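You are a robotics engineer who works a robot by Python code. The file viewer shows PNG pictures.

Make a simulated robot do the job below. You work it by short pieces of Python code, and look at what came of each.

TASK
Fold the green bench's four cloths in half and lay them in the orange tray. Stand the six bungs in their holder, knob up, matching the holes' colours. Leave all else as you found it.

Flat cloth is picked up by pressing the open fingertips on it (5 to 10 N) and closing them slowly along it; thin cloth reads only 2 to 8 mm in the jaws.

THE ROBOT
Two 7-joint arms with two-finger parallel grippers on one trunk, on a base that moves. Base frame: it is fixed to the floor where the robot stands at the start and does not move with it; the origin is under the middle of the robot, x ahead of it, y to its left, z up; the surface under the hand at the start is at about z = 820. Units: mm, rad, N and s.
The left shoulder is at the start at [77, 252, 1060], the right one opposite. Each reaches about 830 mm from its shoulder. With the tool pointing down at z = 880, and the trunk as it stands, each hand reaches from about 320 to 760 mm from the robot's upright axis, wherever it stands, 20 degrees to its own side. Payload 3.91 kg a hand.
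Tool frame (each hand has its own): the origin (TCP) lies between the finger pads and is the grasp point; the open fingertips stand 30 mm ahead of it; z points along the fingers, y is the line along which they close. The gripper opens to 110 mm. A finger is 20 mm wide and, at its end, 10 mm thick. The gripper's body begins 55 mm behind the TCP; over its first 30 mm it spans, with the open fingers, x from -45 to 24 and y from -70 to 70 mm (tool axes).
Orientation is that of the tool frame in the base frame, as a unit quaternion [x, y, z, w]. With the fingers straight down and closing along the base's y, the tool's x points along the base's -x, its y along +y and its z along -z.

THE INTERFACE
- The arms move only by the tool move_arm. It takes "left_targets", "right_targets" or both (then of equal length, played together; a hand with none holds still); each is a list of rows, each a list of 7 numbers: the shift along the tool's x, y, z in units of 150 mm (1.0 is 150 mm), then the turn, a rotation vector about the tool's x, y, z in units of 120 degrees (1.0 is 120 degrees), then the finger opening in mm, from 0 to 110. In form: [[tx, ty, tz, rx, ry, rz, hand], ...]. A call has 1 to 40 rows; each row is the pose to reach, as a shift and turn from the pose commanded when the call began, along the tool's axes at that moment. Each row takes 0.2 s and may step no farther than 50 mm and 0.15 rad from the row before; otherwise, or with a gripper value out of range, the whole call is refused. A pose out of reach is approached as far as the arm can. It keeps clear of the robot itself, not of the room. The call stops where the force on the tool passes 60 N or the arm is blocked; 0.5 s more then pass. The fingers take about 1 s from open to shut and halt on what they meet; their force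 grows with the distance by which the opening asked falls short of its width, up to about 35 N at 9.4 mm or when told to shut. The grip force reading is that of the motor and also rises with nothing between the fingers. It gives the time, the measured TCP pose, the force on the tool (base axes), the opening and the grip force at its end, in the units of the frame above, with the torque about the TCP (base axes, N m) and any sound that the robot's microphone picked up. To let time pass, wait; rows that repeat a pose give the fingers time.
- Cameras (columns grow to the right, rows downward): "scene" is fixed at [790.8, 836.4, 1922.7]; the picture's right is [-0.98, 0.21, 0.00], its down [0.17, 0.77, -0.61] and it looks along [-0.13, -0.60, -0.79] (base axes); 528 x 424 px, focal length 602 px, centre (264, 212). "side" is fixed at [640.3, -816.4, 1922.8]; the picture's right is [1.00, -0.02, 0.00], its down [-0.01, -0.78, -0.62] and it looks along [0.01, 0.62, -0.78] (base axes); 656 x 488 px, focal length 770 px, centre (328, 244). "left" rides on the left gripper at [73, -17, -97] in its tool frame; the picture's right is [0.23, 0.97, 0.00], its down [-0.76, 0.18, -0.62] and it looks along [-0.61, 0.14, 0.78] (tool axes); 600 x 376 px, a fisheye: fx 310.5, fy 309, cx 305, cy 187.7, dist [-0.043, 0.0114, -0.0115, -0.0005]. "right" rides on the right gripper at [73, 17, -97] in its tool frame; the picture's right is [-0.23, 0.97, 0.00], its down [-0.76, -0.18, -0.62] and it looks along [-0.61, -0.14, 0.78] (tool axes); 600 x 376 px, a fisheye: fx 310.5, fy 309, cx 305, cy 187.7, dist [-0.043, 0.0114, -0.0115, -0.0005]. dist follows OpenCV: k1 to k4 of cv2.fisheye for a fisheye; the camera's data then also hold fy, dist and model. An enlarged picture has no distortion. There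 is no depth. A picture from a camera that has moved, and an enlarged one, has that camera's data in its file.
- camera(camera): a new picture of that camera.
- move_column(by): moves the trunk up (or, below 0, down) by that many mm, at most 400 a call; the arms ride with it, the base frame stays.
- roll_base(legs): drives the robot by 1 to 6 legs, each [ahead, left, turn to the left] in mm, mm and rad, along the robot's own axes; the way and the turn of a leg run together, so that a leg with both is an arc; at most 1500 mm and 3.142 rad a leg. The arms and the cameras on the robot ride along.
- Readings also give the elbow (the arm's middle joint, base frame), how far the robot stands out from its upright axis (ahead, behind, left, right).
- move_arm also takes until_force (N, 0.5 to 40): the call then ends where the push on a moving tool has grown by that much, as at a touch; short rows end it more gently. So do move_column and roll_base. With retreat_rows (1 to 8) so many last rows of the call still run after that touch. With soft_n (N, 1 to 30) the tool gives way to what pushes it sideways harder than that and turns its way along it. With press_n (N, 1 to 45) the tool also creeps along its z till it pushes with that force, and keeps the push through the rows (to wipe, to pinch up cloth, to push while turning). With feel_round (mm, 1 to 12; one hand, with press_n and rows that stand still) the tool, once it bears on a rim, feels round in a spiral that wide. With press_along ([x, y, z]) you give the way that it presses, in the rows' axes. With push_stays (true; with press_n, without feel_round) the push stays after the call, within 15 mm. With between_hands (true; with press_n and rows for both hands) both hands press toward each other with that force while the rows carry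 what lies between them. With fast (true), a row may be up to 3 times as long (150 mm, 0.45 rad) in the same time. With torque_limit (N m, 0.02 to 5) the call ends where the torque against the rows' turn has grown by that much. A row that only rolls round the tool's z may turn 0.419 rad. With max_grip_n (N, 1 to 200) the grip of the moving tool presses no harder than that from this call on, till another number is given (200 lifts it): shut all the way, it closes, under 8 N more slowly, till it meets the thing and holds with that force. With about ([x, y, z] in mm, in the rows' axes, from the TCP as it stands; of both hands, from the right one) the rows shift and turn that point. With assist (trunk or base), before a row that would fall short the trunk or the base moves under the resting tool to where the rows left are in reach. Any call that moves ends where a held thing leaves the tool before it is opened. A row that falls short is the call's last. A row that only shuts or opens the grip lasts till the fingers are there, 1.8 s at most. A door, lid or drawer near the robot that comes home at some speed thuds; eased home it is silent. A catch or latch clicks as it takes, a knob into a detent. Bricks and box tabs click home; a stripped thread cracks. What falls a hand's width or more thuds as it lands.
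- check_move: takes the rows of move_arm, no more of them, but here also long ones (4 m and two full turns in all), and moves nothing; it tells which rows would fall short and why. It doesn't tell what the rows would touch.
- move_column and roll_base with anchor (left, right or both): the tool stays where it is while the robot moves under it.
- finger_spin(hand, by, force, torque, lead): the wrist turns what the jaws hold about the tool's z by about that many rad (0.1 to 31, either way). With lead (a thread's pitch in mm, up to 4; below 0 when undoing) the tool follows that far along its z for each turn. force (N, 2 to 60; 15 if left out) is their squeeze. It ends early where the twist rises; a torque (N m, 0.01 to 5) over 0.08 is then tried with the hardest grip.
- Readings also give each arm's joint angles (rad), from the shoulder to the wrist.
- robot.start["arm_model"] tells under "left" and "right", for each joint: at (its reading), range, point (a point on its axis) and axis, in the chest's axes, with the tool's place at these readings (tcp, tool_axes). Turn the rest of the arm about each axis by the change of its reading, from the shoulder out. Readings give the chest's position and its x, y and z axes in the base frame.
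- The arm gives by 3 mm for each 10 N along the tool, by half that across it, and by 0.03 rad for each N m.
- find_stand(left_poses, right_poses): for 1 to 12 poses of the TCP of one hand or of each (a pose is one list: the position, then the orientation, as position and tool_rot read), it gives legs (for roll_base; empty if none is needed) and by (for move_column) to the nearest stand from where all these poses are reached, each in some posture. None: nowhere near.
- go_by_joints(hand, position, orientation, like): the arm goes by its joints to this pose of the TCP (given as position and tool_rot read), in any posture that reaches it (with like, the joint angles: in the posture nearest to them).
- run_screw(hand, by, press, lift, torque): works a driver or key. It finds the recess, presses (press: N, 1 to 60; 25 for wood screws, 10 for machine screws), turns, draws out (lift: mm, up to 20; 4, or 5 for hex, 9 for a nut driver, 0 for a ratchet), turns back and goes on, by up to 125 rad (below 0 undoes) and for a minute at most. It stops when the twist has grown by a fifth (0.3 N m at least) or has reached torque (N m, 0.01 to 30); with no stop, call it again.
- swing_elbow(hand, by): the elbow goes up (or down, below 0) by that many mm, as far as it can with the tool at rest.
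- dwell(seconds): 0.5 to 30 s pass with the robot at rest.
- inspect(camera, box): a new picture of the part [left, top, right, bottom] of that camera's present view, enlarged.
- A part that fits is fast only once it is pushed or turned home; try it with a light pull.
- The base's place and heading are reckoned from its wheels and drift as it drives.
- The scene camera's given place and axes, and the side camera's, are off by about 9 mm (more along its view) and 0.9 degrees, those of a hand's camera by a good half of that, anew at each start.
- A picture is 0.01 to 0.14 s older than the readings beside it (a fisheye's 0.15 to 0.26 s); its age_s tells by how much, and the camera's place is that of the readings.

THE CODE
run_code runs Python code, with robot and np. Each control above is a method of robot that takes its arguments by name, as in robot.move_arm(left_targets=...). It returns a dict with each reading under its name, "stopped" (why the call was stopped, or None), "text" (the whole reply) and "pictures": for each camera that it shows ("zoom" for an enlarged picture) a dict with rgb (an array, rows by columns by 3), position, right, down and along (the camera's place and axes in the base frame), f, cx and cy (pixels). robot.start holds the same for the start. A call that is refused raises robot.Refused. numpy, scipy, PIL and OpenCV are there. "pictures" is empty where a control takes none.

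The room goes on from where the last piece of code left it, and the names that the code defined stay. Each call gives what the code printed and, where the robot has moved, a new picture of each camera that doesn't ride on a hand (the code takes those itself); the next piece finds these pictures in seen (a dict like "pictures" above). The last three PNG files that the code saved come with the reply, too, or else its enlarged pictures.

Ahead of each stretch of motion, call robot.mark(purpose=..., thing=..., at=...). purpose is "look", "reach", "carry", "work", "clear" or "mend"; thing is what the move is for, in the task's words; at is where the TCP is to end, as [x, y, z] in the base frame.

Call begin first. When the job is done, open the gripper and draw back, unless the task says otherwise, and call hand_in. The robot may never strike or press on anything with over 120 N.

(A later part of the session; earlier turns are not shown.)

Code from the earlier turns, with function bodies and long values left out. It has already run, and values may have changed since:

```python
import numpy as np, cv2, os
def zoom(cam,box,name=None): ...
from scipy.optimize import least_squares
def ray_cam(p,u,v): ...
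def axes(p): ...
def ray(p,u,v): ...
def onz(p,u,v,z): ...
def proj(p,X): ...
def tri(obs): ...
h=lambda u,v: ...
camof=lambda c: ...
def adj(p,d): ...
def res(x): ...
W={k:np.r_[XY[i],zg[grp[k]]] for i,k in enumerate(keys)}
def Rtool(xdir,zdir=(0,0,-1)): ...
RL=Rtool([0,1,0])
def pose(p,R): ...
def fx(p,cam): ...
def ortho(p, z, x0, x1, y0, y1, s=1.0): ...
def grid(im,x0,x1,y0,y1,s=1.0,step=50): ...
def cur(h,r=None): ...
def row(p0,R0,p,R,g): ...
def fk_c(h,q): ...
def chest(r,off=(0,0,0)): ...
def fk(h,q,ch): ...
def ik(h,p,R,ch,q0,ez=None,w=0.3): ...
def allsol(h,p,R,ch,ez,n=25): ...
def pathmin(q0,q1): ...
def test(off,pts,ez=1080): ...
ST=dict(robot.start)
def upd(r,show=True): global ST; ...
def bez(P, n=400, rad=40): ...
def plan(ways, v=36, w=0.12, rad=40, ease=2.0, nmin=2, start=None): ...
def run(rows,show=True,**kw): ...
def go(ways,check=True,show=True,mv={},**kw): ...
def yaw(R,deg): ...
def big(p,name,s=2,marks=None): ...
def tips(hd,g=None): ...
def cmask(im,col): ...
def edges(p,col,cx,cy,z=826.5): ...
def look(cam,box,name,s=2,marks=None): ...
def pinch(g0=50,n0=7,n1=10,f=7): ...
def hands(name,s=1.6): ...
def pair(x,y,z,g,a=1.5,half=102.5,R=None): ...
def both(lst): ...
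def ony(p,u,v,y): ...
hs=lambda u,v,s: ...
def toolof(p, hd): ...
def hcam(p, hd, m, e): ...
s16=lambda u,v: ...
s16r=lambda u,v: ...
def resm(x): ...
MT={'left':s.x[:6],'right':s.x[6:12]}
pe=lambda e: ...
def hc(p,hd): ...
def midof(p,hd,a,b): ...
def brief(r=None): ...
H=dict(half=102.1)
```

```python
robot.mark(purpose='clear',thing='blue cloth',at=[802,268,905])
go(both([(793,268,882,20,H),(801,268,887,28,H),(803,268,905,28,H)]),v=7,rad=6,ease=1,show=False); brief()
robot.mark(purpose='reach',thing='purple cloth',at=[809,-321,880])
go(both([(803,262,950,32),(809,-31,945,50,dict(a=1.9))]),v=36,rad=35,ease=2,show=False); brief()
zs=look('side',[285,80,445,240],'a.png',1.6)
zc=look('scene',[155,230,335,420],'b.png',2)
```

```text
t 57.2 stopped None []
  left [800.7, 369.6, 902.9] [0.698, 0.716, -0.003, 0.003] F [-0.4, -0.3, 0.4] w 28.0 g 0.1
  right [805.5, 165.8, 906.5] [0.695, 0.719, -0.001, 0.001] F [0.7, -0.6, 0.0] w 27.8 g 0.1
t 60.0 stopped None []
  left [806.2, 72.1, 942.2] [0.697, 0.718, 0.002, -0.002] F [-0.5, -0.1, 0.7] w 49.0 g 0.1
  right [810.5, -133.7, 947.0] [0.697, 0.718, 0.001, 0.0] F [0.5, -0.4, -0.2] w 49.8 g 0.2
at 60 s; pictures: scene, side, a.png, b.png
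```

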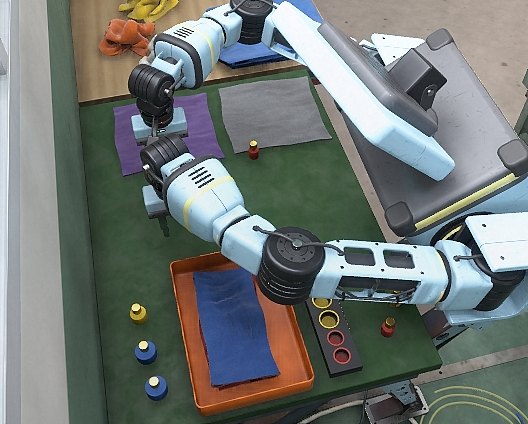

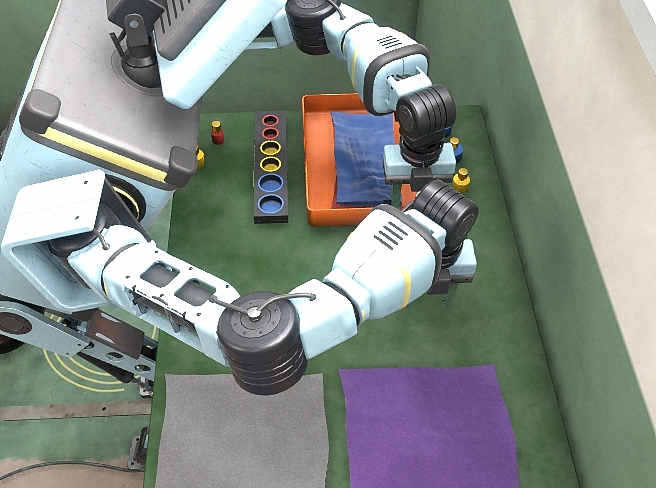

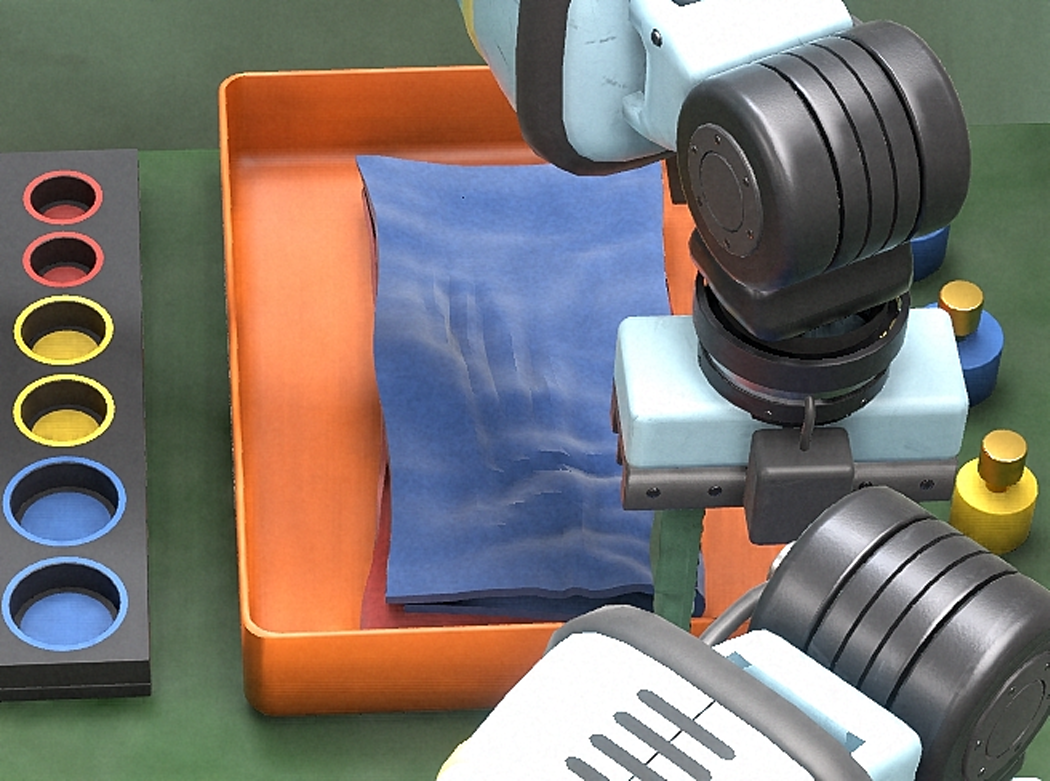

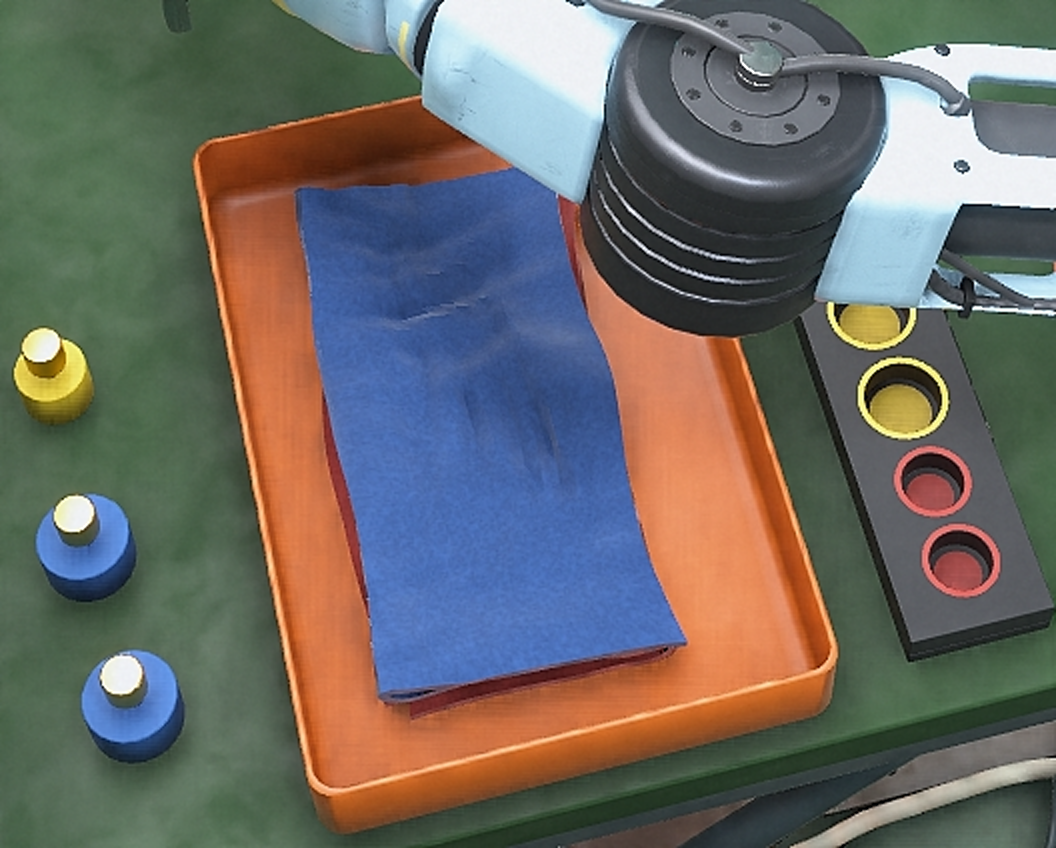

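```python
A=tri([(zs,*hs(356,156,1.6)),(zc,*hs(687,643,2))]); print('blue upper NW corner',A)
print('fold N',onz(zc,*hs(379,695,2),842),'fold S',onz(zc,*hs(296,190,2),842),'upper SW',onz(zs,*hs(386,598,1.6),843))
z1=look('scene',[200,360,290,405],'a.png',2)
z2=look('side',[325,180,410,225],'b.png',1.6)
hands('c.png');
```

```text
blue upper NW corner (array([667.1, 399.6, 849.9]), [0.1, 0.1])
fold N [797.1 390.5 842. ] fold S [795.2 136.3 842. ] upper SW [673.5 152.8 843. ]
at 60 s; pictures: a.png, b.png, c.png
```

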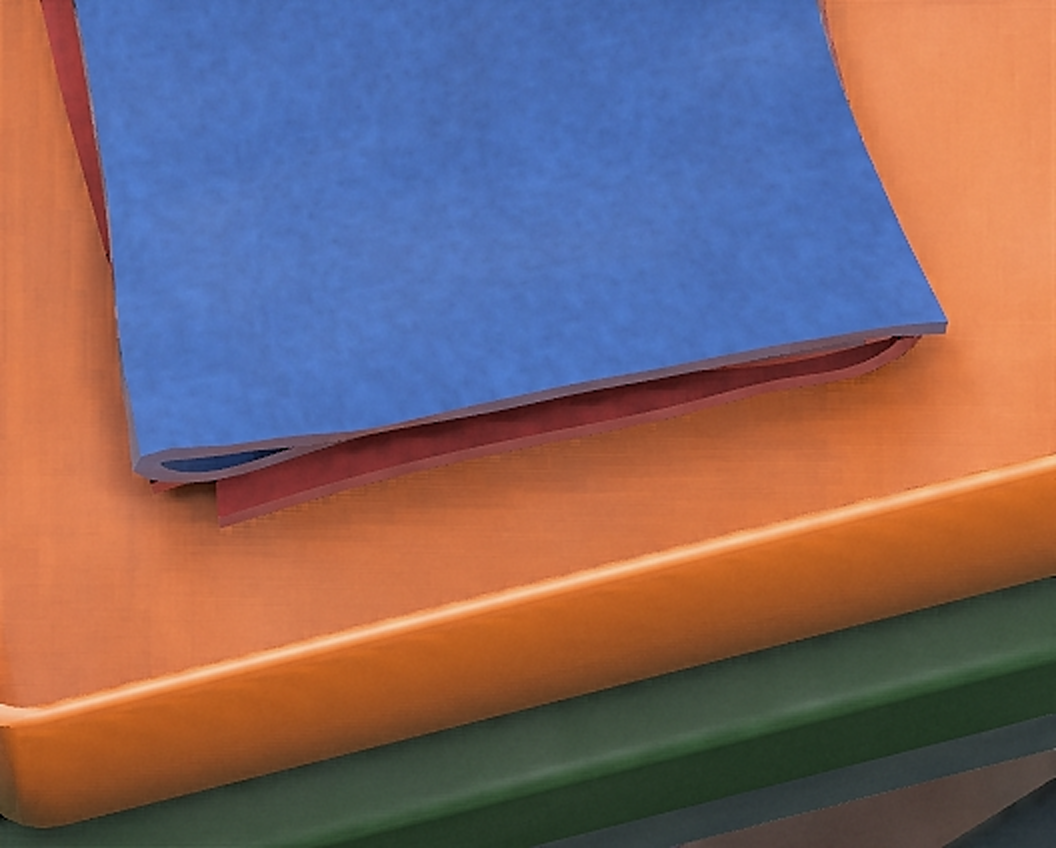

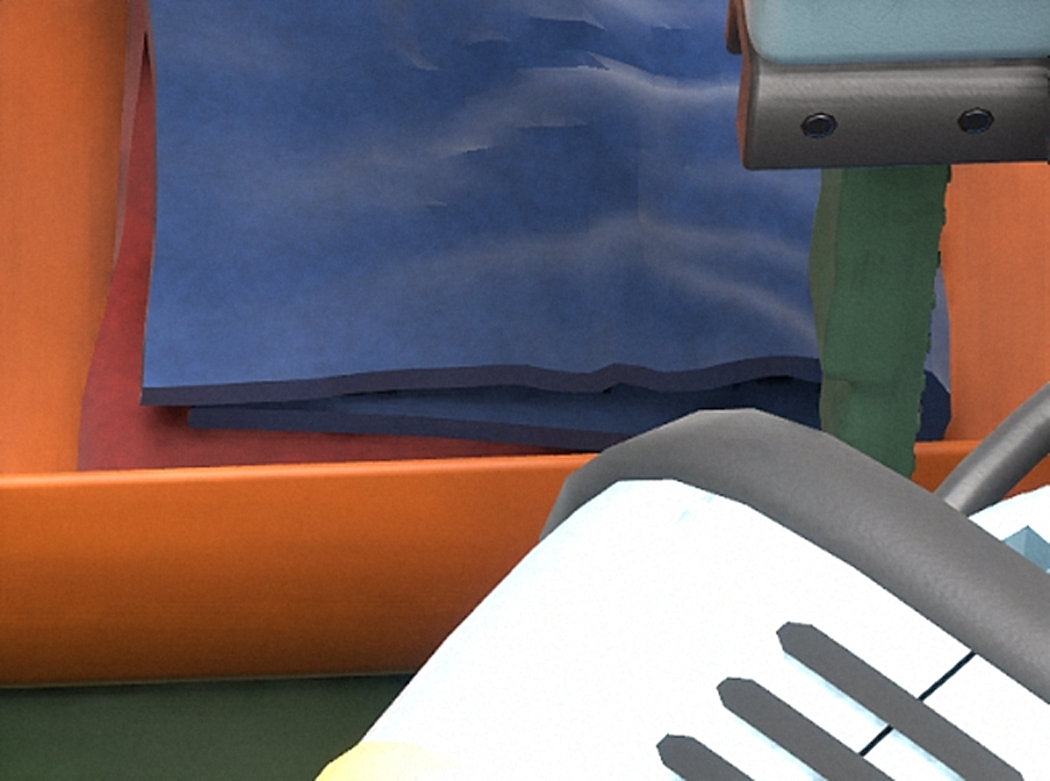

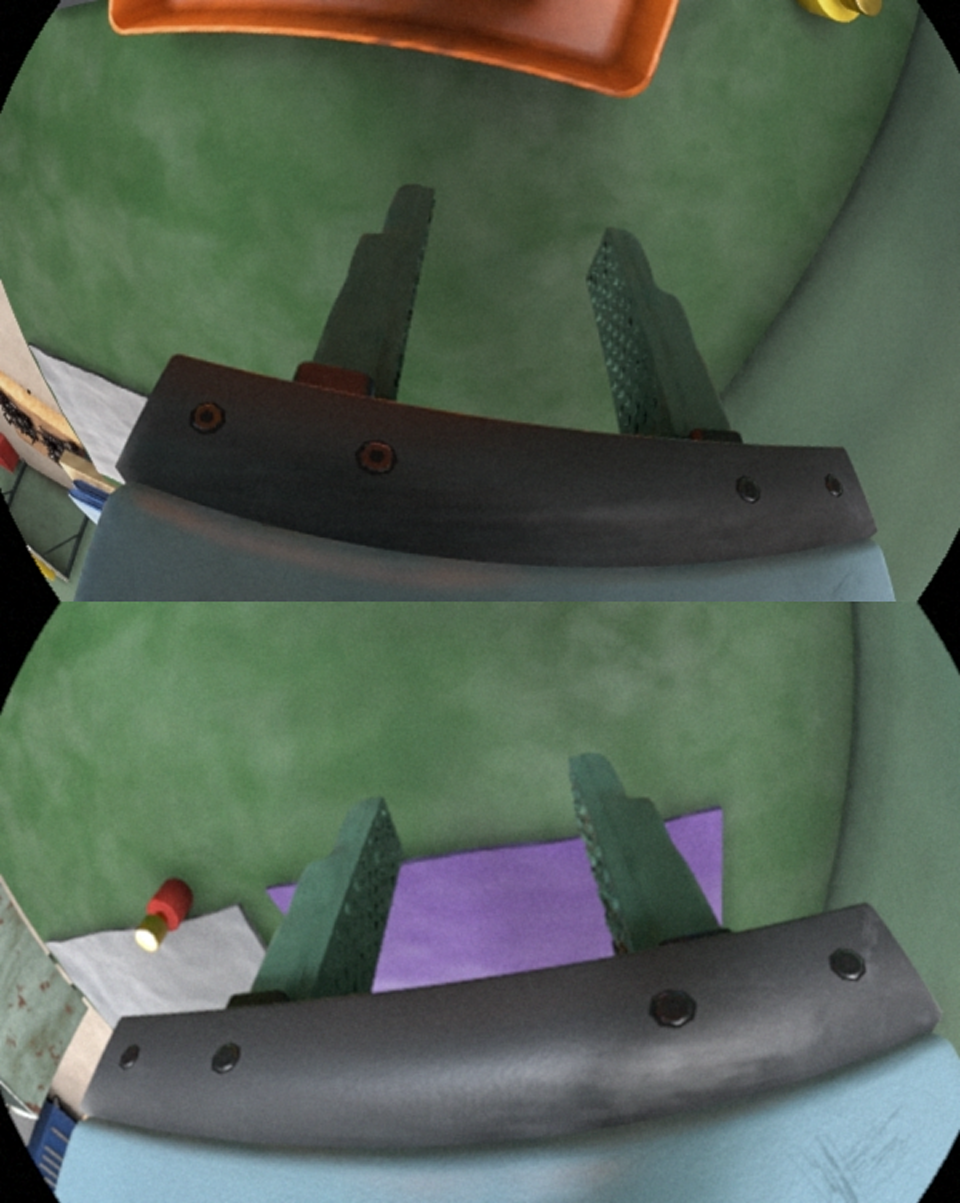

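```python
upd(robot.roll_base(legs=[[0,-290,0]]),False); brief(); print(ST['robot x, y, heading'])
go(both([(809,-320,880,50,dict(a=1.9))]),v=26,ease=1.5,show=False); brief()
zs=look('side',[330,320,540,488],'a.png',1.6,tips('left')+tips('right'))
zc=look('scene',[90,60,250,200],'b.png',2,tips('left')+tips('right'))
La,Ra=hands('c.png')
```

```text
t 63.5 stopped None []
  left [806.8, -225.1, 942.1] [0.698, 0.716, 0.002, -0.001] F [-0.4, -0.3, 0.6] w 49.0 g 0.0
  right [810.8, -430.1, 946.6] [0.698, 0.716, 0.001, 0.0] F [0.7, -0.9, 0.0] w 49.8 g 0.1
[241.9, -162.4, 0.003]
t 64.9 stopped None []
  left [805.7, -217.7, 878.0] [0.696, 0.718, 0.002, -0.001] F [-0.1, -0.3, 0.9] w 49.0 g 0.1
  right [812.0, -422.0, 881.8] [0.695, 0.719, -0.001, 0.0] F [0.6, -0.6, -0.1] w 49.8 g 0.0
at 65 s; pictures: scene, side, a.png, b.png, c.png
```

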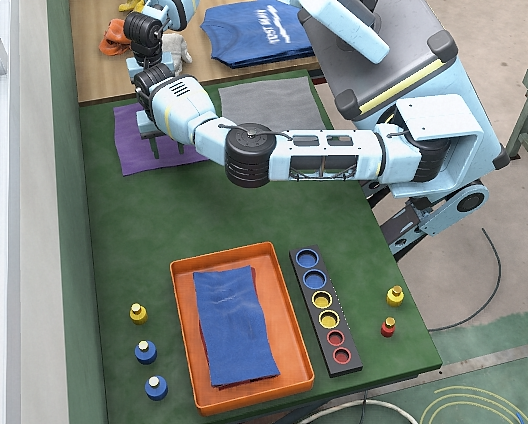

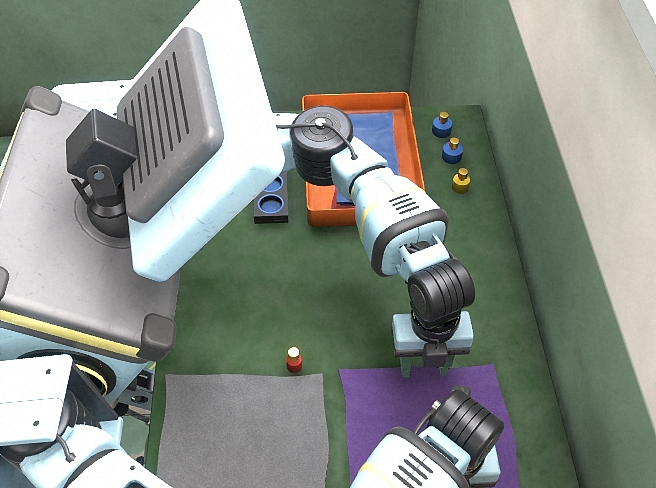

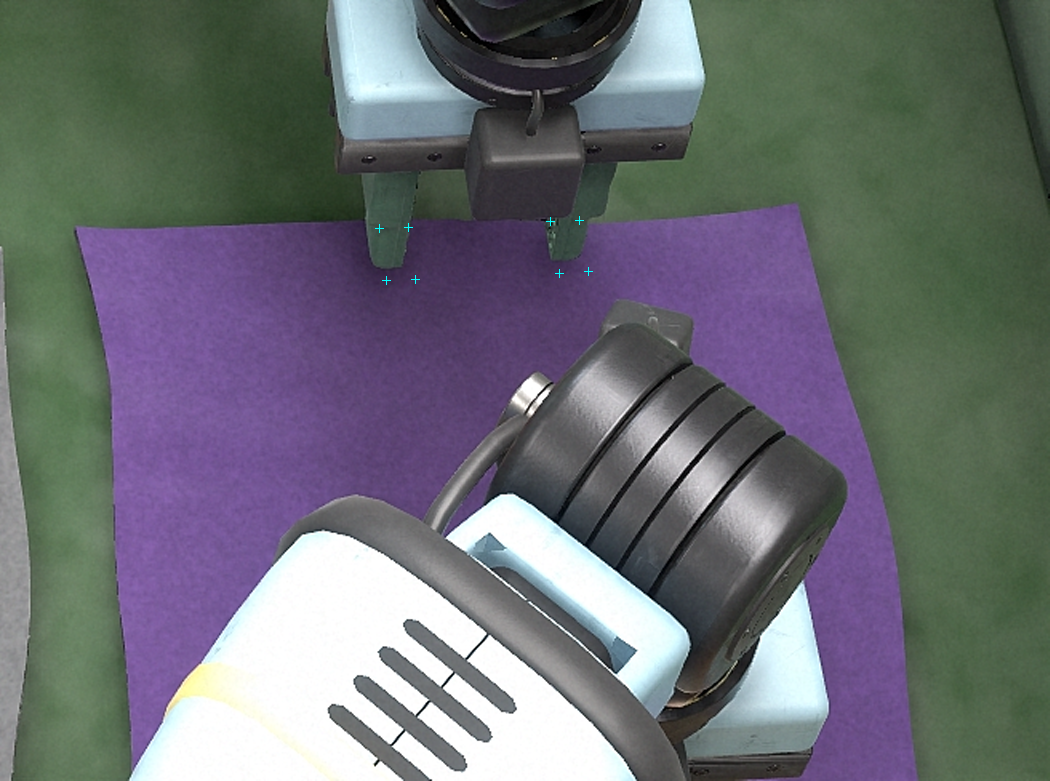

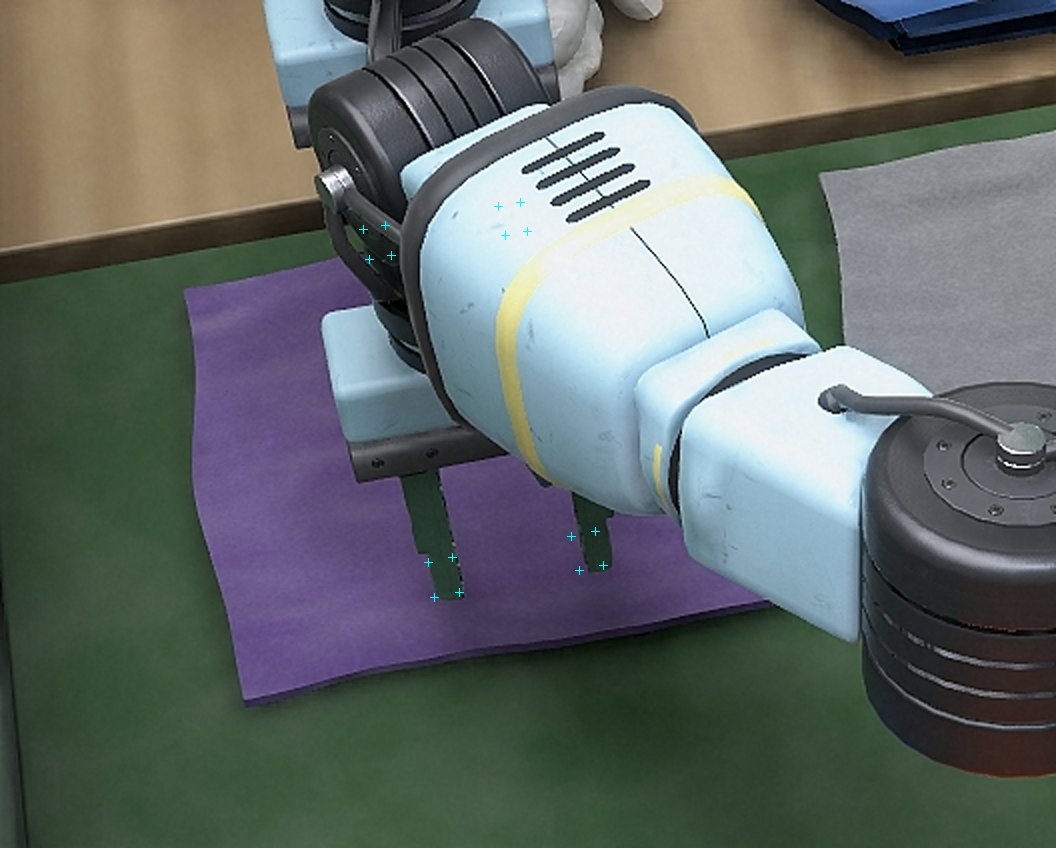

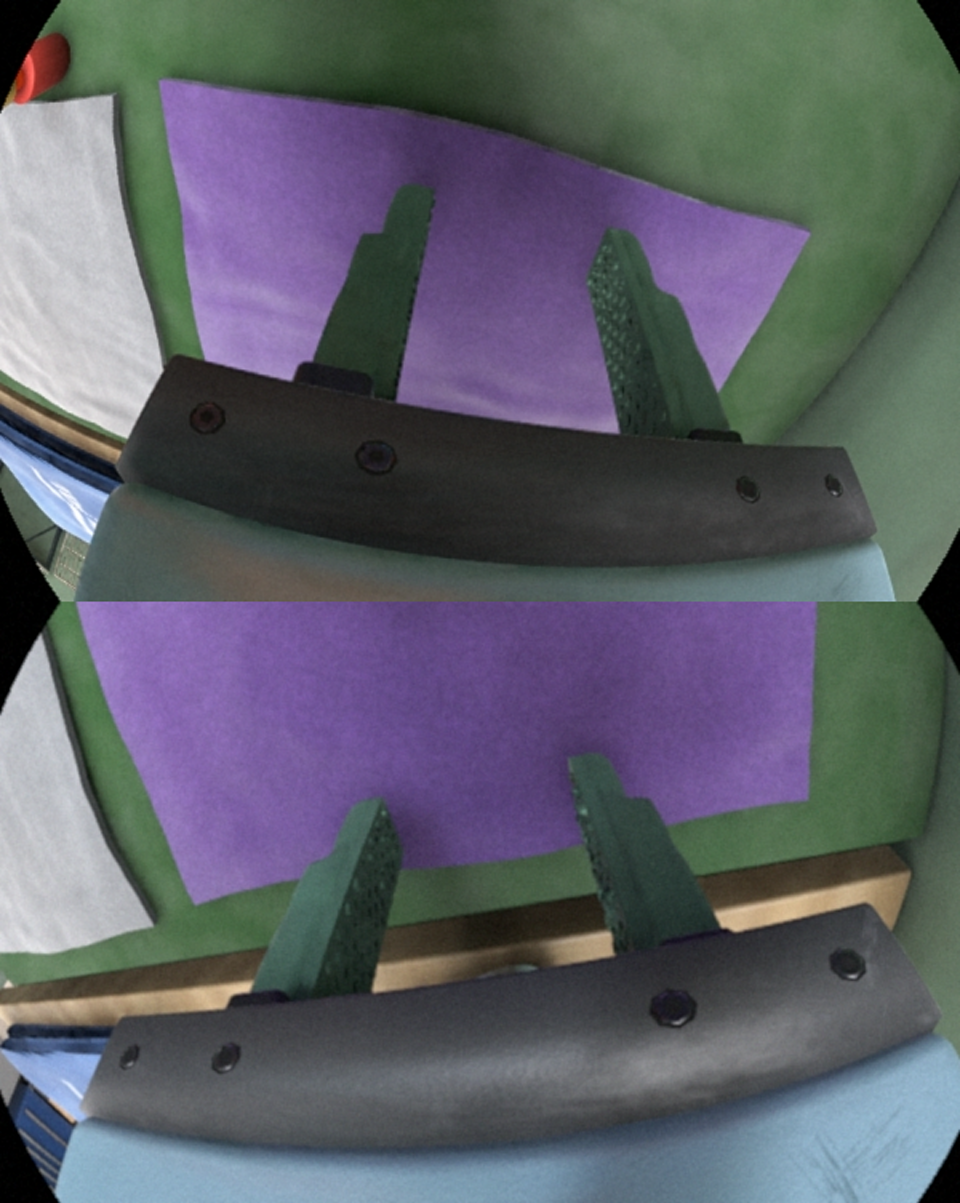

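```python
def aim(p,hd,a,b,bias,inset,z):
    m=midof(p,hd,a,b); tp,R=toolof(p,hd); q=hc(p,hd); zz={'left':824.5,'right':829.5}[hd]
    ex=onz(q,*b,zz)-onz(q,*a,zz); ex/=np.linalg.norm(ex); ey=np.array([-ex[1],ex[0],0])
    t=m+ex*bias+ey*inset; d=t-tp; out=cur(hd)[0]+d; out[2]=z; print('  shift',d[:2],'->',out); return out
pl=aim(La,'left',s16(160,79),s16(811,233),7,-26,858); pr=aim(Ra,'right',s16r(195,906),s16r(808,800),7,18,862)
Rp=yaw(RL,1.9)
robot.mark(purpose='reach',thing='purple cloth',at=[float(a) for a in pl])
go({'left':[(pl,Rp,50)],'right':[(pr,Rp,50)]},v=14,ease=1,show=False); brief()
robot.mark(purpose='work',thing='purple cloth',at=[float(pl[0]),float(pl[1]),853])
def pinch(f=7):
    gs=[50]*6+[45,40,35,30,25,20,14,0]
    rows=[[0,0,0,0,0,0,float(g)] for g in gs]
    return run({'left_targets':rows,'right_targets':rows},show=False,press_n=f,max_grip_n=200)
pinch(); brief()
hands('c.png');
```

```text
left [ 671.4 -193.3  824.5] [ 926.4 -190.4  824.5] mid [ 798.9 -191.9  824.5] len 255.0 tool [ 804.4 -217.2  877.7]
  shift [ 1.8 -0.5] -> [ 807.5 -218.2  858. ]
right [ 678.8 -444.1  829.5] [ 933.6 -440.5  829.5] mid [ 806.2 -442.3  829.5] len 254.8 tool [ 811.3 -423.2  881.8]
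  shift [ 1.6 -1. ] -> [ 813.6 -423.   862. ]
t 66.0 stopped None []
  left [807.0, -218.5, 857.8] [0.696, 0.718, -0.002, 0.002] F [-0.2, -0.6, 0.3] w 49.0 g 0.1
  right [814.6, -423.2, 861.9] [0.695, 0.719, -0.001, 0.0] F [0.1, -0.4, -0.1] w 49.8 g 0.1
t 74.3 stopped None []
  left [806.6, -218.5, 852.1] [0.695, 0.719, -0.002, 0.003] F [-0.3, -0.1, 7.3] w 7.2 g 4.7
  right [814.6, -422.7, 857.3] [0.695, 0.719, 0.004, 0.001] F [3.1, 0.2, 6.8] w 7.2 g 7.8
at 74 s; pictures: scene, side, c.png
```

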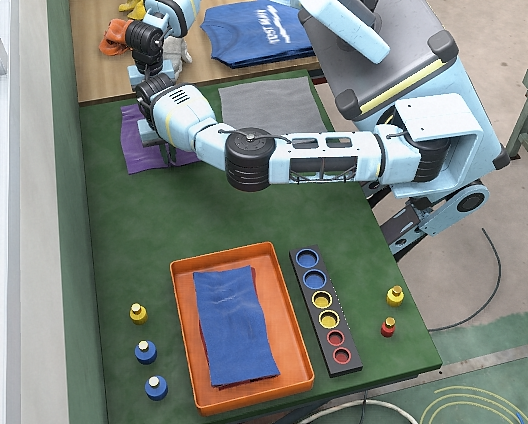

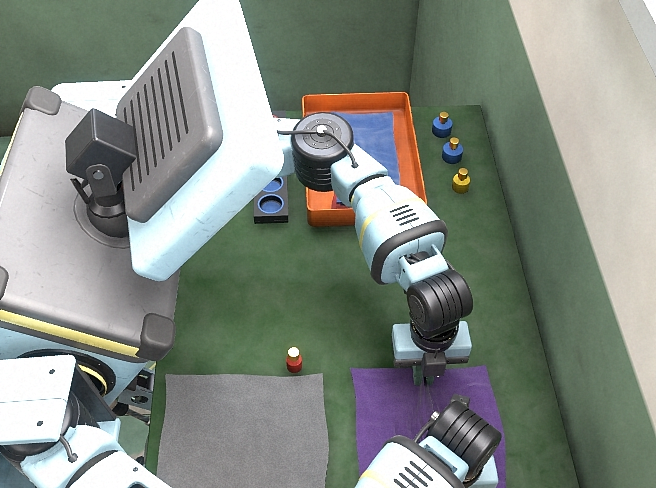

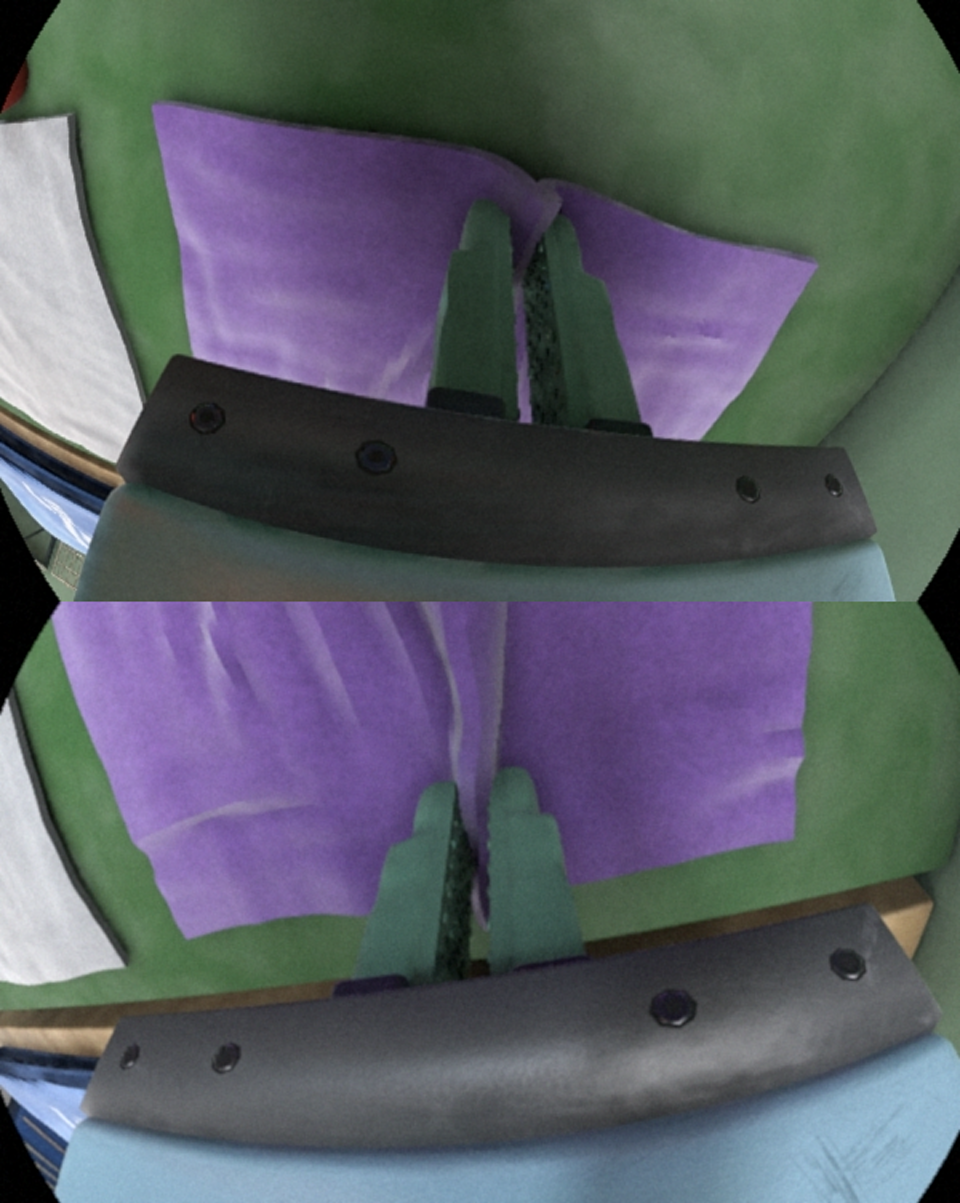

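```python
def firm():
    run({'left_targets':[[0,0,0,0,0,0,0]],'right_targets':[[0,0,0,0,0,0,0]]},show=False,max_grip_n=30); brief()
    assert all(2<ST[hd+'_gripper_width']<8 and ST[hd+'_grasp_force']>15 for hd in('left','right'))
firm()
def nowpair():
    a,b=cur('left')[0],cur('right')[0]; d=a-b
    return (a+b)/2,float(np.hypot(d[0],d[1])/2),float(np.degrees(np.arctan2(-d[0],d[1])))
c,hf,an=nowpair(); print(c,hf,an); H=dict(half=hf)
robot.mark(purpose='work',thing='purple cloth',at=[792,-22,1035])
go(both([(c[0],c[1],900,0,dict(a=an,**H)),(c[0]-8,c[1]+8,1005,0,dict(a=an,**H)),(792,c[1]+45,1036,0,H),(792,-24,1036,0,H)]),v=26,rad=40,ease=2.5,show=False); brief()
assert all(2<ST[hd+'_gripper_width']<8 for hd in('left','right'))
robot.mark(purpose='carry',thing='purple cloth',at=[792,268,1035])
upd(robot.roll_base(legs=[[0,290,0]]),False); brief(); print(ST['robot x, y, heading'])
zc=look('scene',[120,200,340,420],'b.png',1.8,tips('left')+tips('right'))
La,Ra=hands('c.png');
```

```text
t 75.1 stopped None []
  left [806.8, -218.5, 852.1] [0.694, 0.72, -0.005, 0.001] F [-2.6, -1.1, 7.4] w 4.5 g 34.9
  right [815.0, -422.6, 857.5] [0.696, 0.718, 0.006, 0.003] F [4.3, 0.9, 6.6] w 4.5 g 35.0
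[ 810.9 -320.6  854.8] 102.13232837843266 2.300699893545213
t 79.5 stopped None []
  left [789.6, 77.6, 1031.4] [0.699, 0.715, 0.003, -0.002] F [-0.5, -0.6, 0.0] w 4.5 g 34.7
  right [795.8, -125.9, 1032.6] [0.697, 0.717, -0.004, -0.002] F [0.3, -0.2, -0.1] w 4.2 g 34.8
t 82.5 stopped None []
  left [793.0, 376.7, 1031.6] [0.7, 0.714, 0.002, -0.001] F [-0.5, -0.2, 0.2] w 4.5 g 34.7
  right [798.3, 172.9, 1032.2] [0.697, 0.717, -0.005, -0.001] F [0.6, -0.1, -0.2] w 4.2 g 34.8
[243.7, 138.2, -0.004]
at 83 s; pictures: scene, side, b.png, c.png
```

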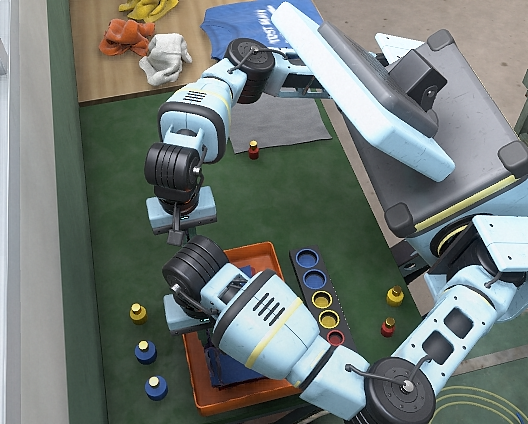

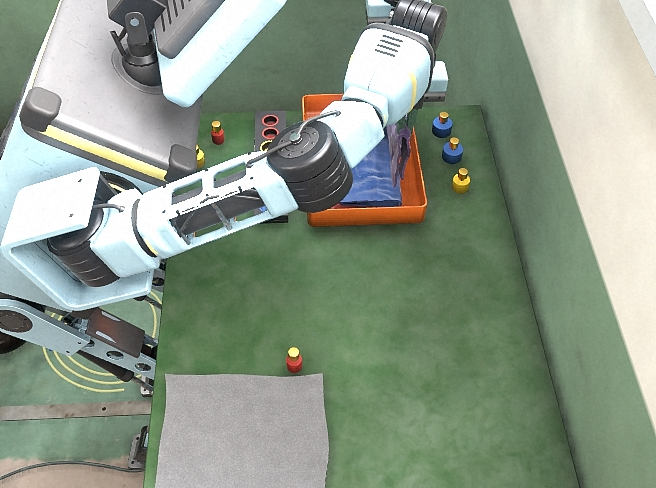

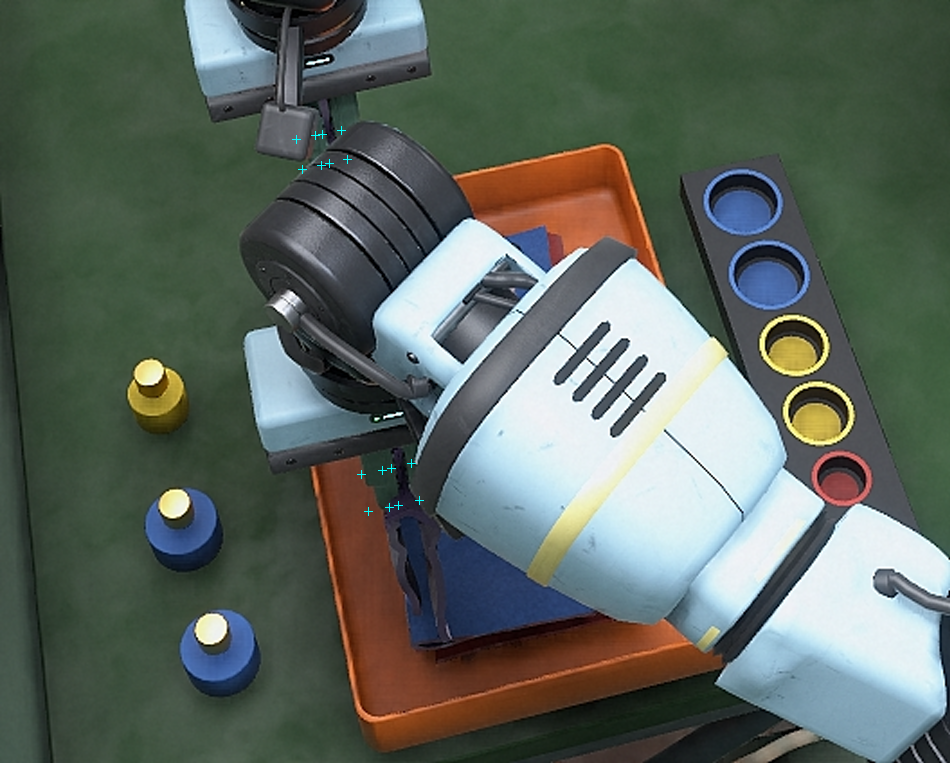

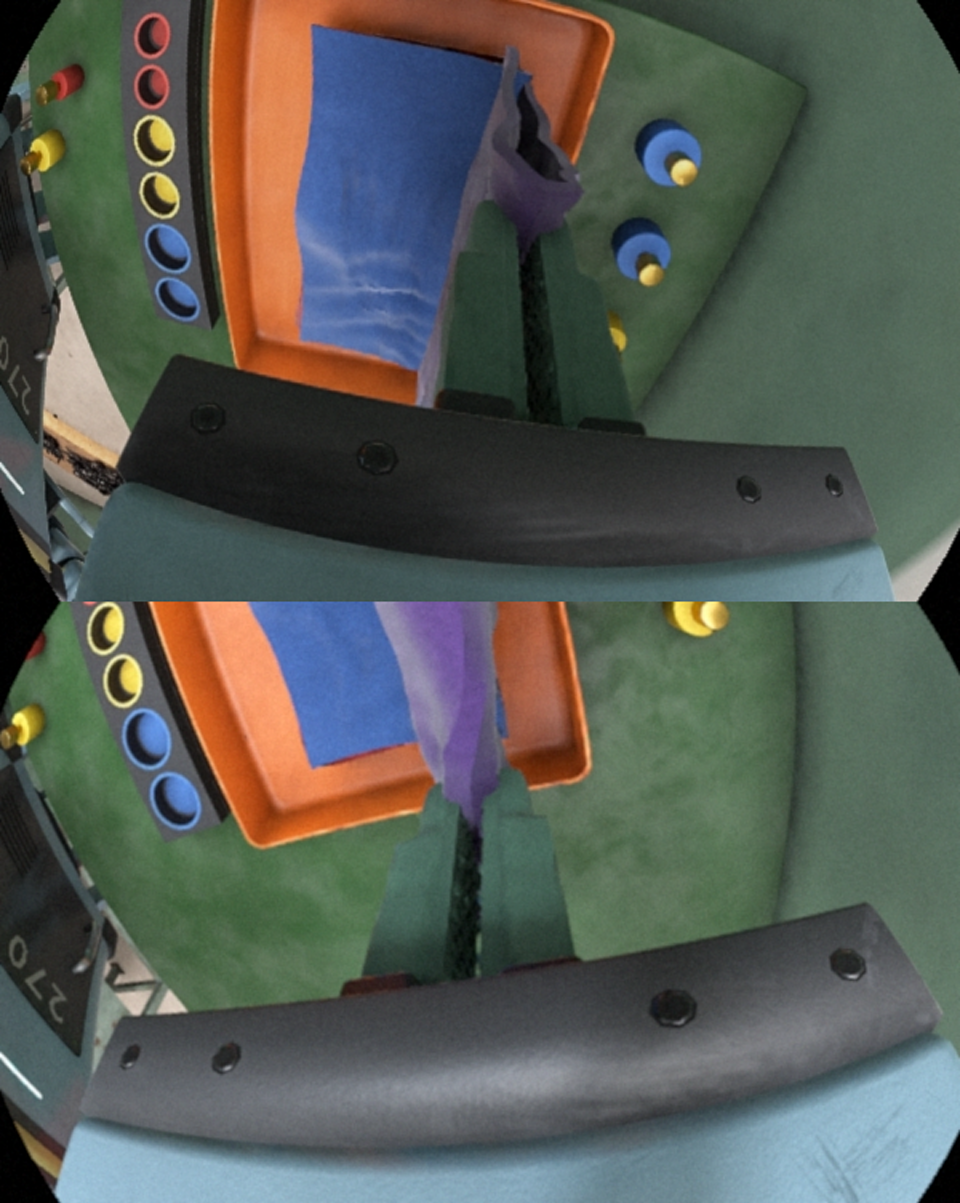

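```python
def offset(p,hd,o):
    def f(e):
        q=hcam(p,hd,MT[hd],e); r=[]
        for k,uv in o.items():
            d=np.linalg.norm(W[k]-q['position']); r+=list((proj(q,W[k])-uv)/np.hypot(0.7,310/d))
        return np.r_[r,e[:2]/20,e[2]/3,e[3:5]/0.005,e[5]/0.015]
    s=least_squares(f,np.zeros(6),x_scale='jac'); print(hd,'true-told',pe(s.x),'rms %.2f'%np.sqrt(np.mean(s.fun**2))); return s.x
el=offset(La,'left',dict(hR1=s16(152,35),hR2=s16(152,87),hY1=s16(154,141),hY2=s16(159,196),hB1=s16(167,247),hB2=s16(178,299),b1=s16(684,171),b2=s16(650,273)))
er=offset(Ra,'right',dict(hY1=s16r(105,629),hY2=s16r(123,680),hB1=s16r(147,739),hB2=s16r(175,800),trSW=s16r(258,845),trSE=s16r(586,778),y2=s16r(714,615)))
d=(el[:2]+er[:2])/2-np.array([-5.5,1.8]); print('drift since first stand',d); assert np.abs(d).max()<15
ox,oy=-d
robot.mark(purpose='carry',thing='purple cloth',at=[686+ox,268+oy,893])
go(both([(798+ox,268+oy,1010,0,H),(739+ox,268+oy,946,0,H),(686+ox,268+oy,893,0,H)]),v=18,rad=25,show=False); brief()
zc=look('scene',[140,200,360,420],'b.png',1.8)
hands('c.png');
```

```text
left true-told [-6.6 -3.7  2.2 -0.2  0.1  0. ] rms 0.42
right true-told [-9.4 -0.5 -0.5 -0.1  0.1  0.6] rms 0.74
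drift since first stand [-2.5 -3.9]
t 85.5 stopped None []
  left [685.3, 372.0, 891.0] [0.697, 0.717, -0.001, 0.002] F [-0.7, -0.9, 1.1] w 4.5 g 35.1
  right [691.1, 168.3, 895.1] [0.697, 0.718, 0.001, -0.002] F [0.3, 0.2, 0.4] w 4.2 g 34.7
at 86 s; pictures: scene, side, b.png, c.png
```

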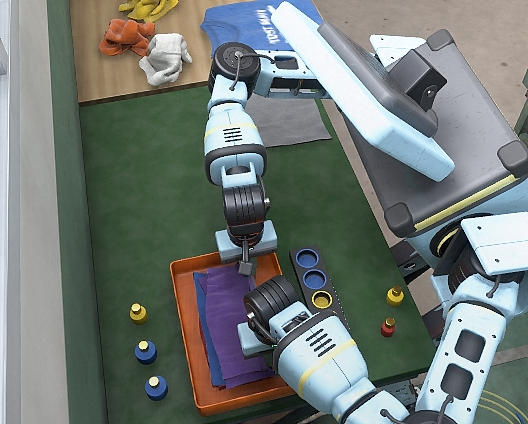

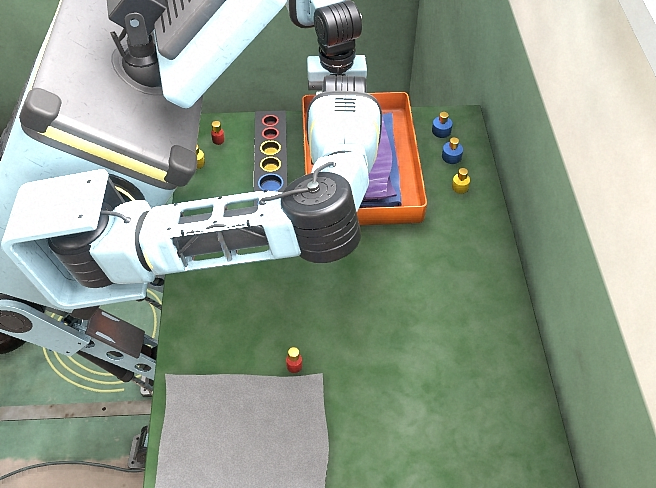

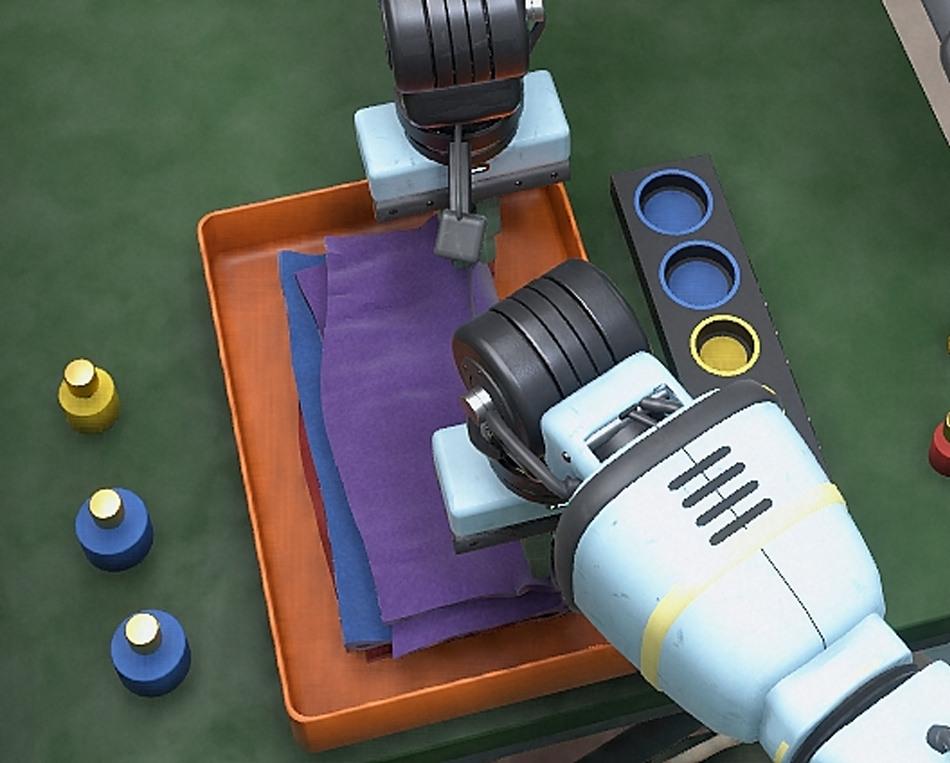

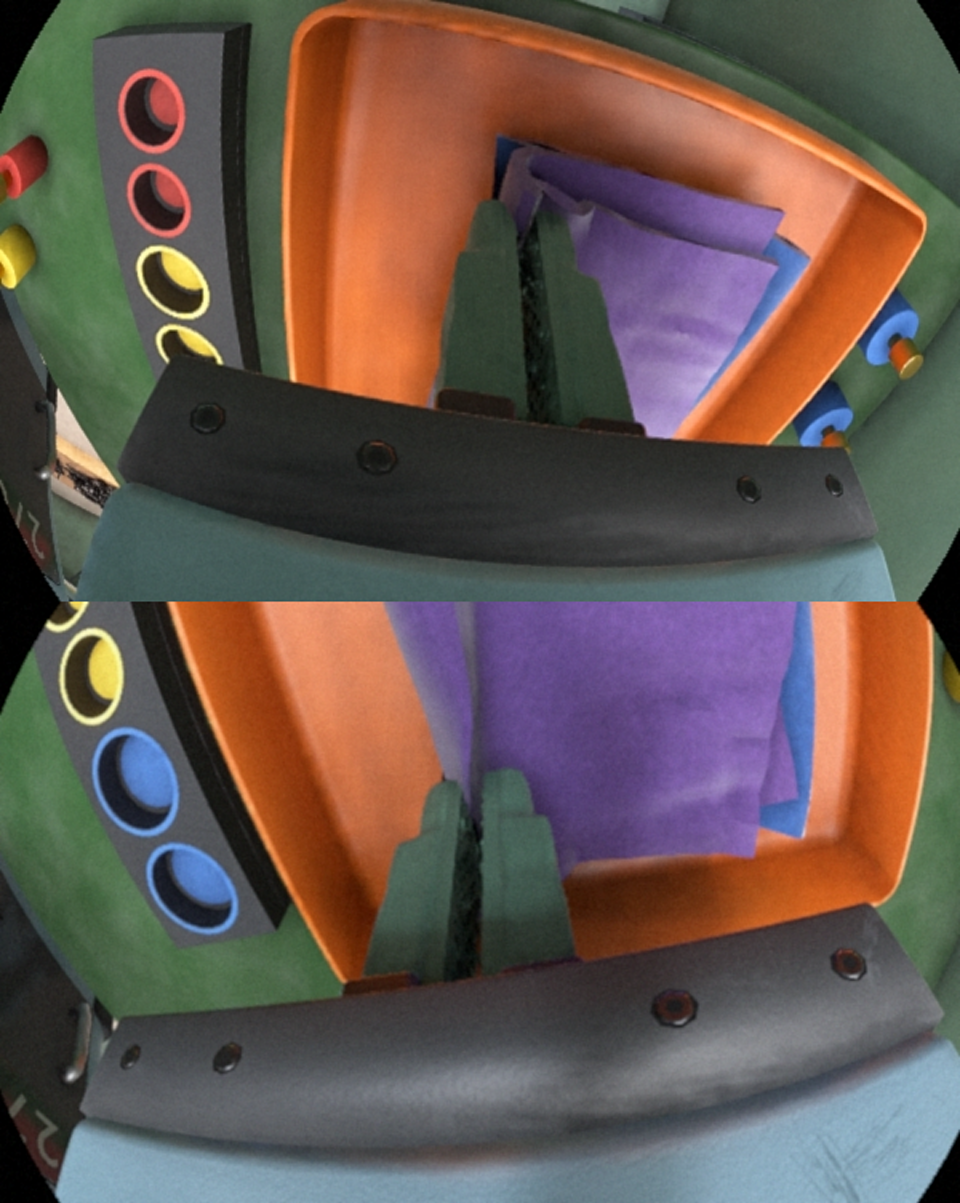

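```python
Lb,Rb_=robot.camera(camera='left')['pictures']['left'],robot.camera(camera='right')['pictures']['right']
ql=hcam(Lb,'left',MT['left'],np.r_[el[:3],0,0,0]); qr=hcam(Rb_,'right',MT['right'],np.r_[er[:3],0,0,0])
for nm,a,q,b in(('lowN',(393,657),ql,s16(783,210)),('upN',(381,619),ql,s16(778,264)),('lowS',(296,270),qr,s16r(799,800)),('upS',(326,238),qr,s16r(754,857))):
    print(nm,tri([(zc,*hs(*a,1.8)),(q,*b)]),onz(zc,*hs(*a,1.8),855))
z1=look('scene',[200,345,290,405],'a.png',2)
z2=look('side',[335,160,420,220],'b.png',1.5)
```

```text
lowN (array([771.9, 403.2, 847.4]), [2.2, 2.2]) [771.8 408.6 855. ]
upN (array([774.3, 386. , 858.3]), [1.8, 1.8]) [774.3 386.6 855. ]
lowS (array([786.2, 160.9, 858.4]), [1.1, 1.1]) [786.2 160.  855. ]
upS (array([765. , 147.8, 867.8]), [1.7, 1.7]) [765.  141.5 855. ]
at 86 s; pictures: a.png, b.png
```

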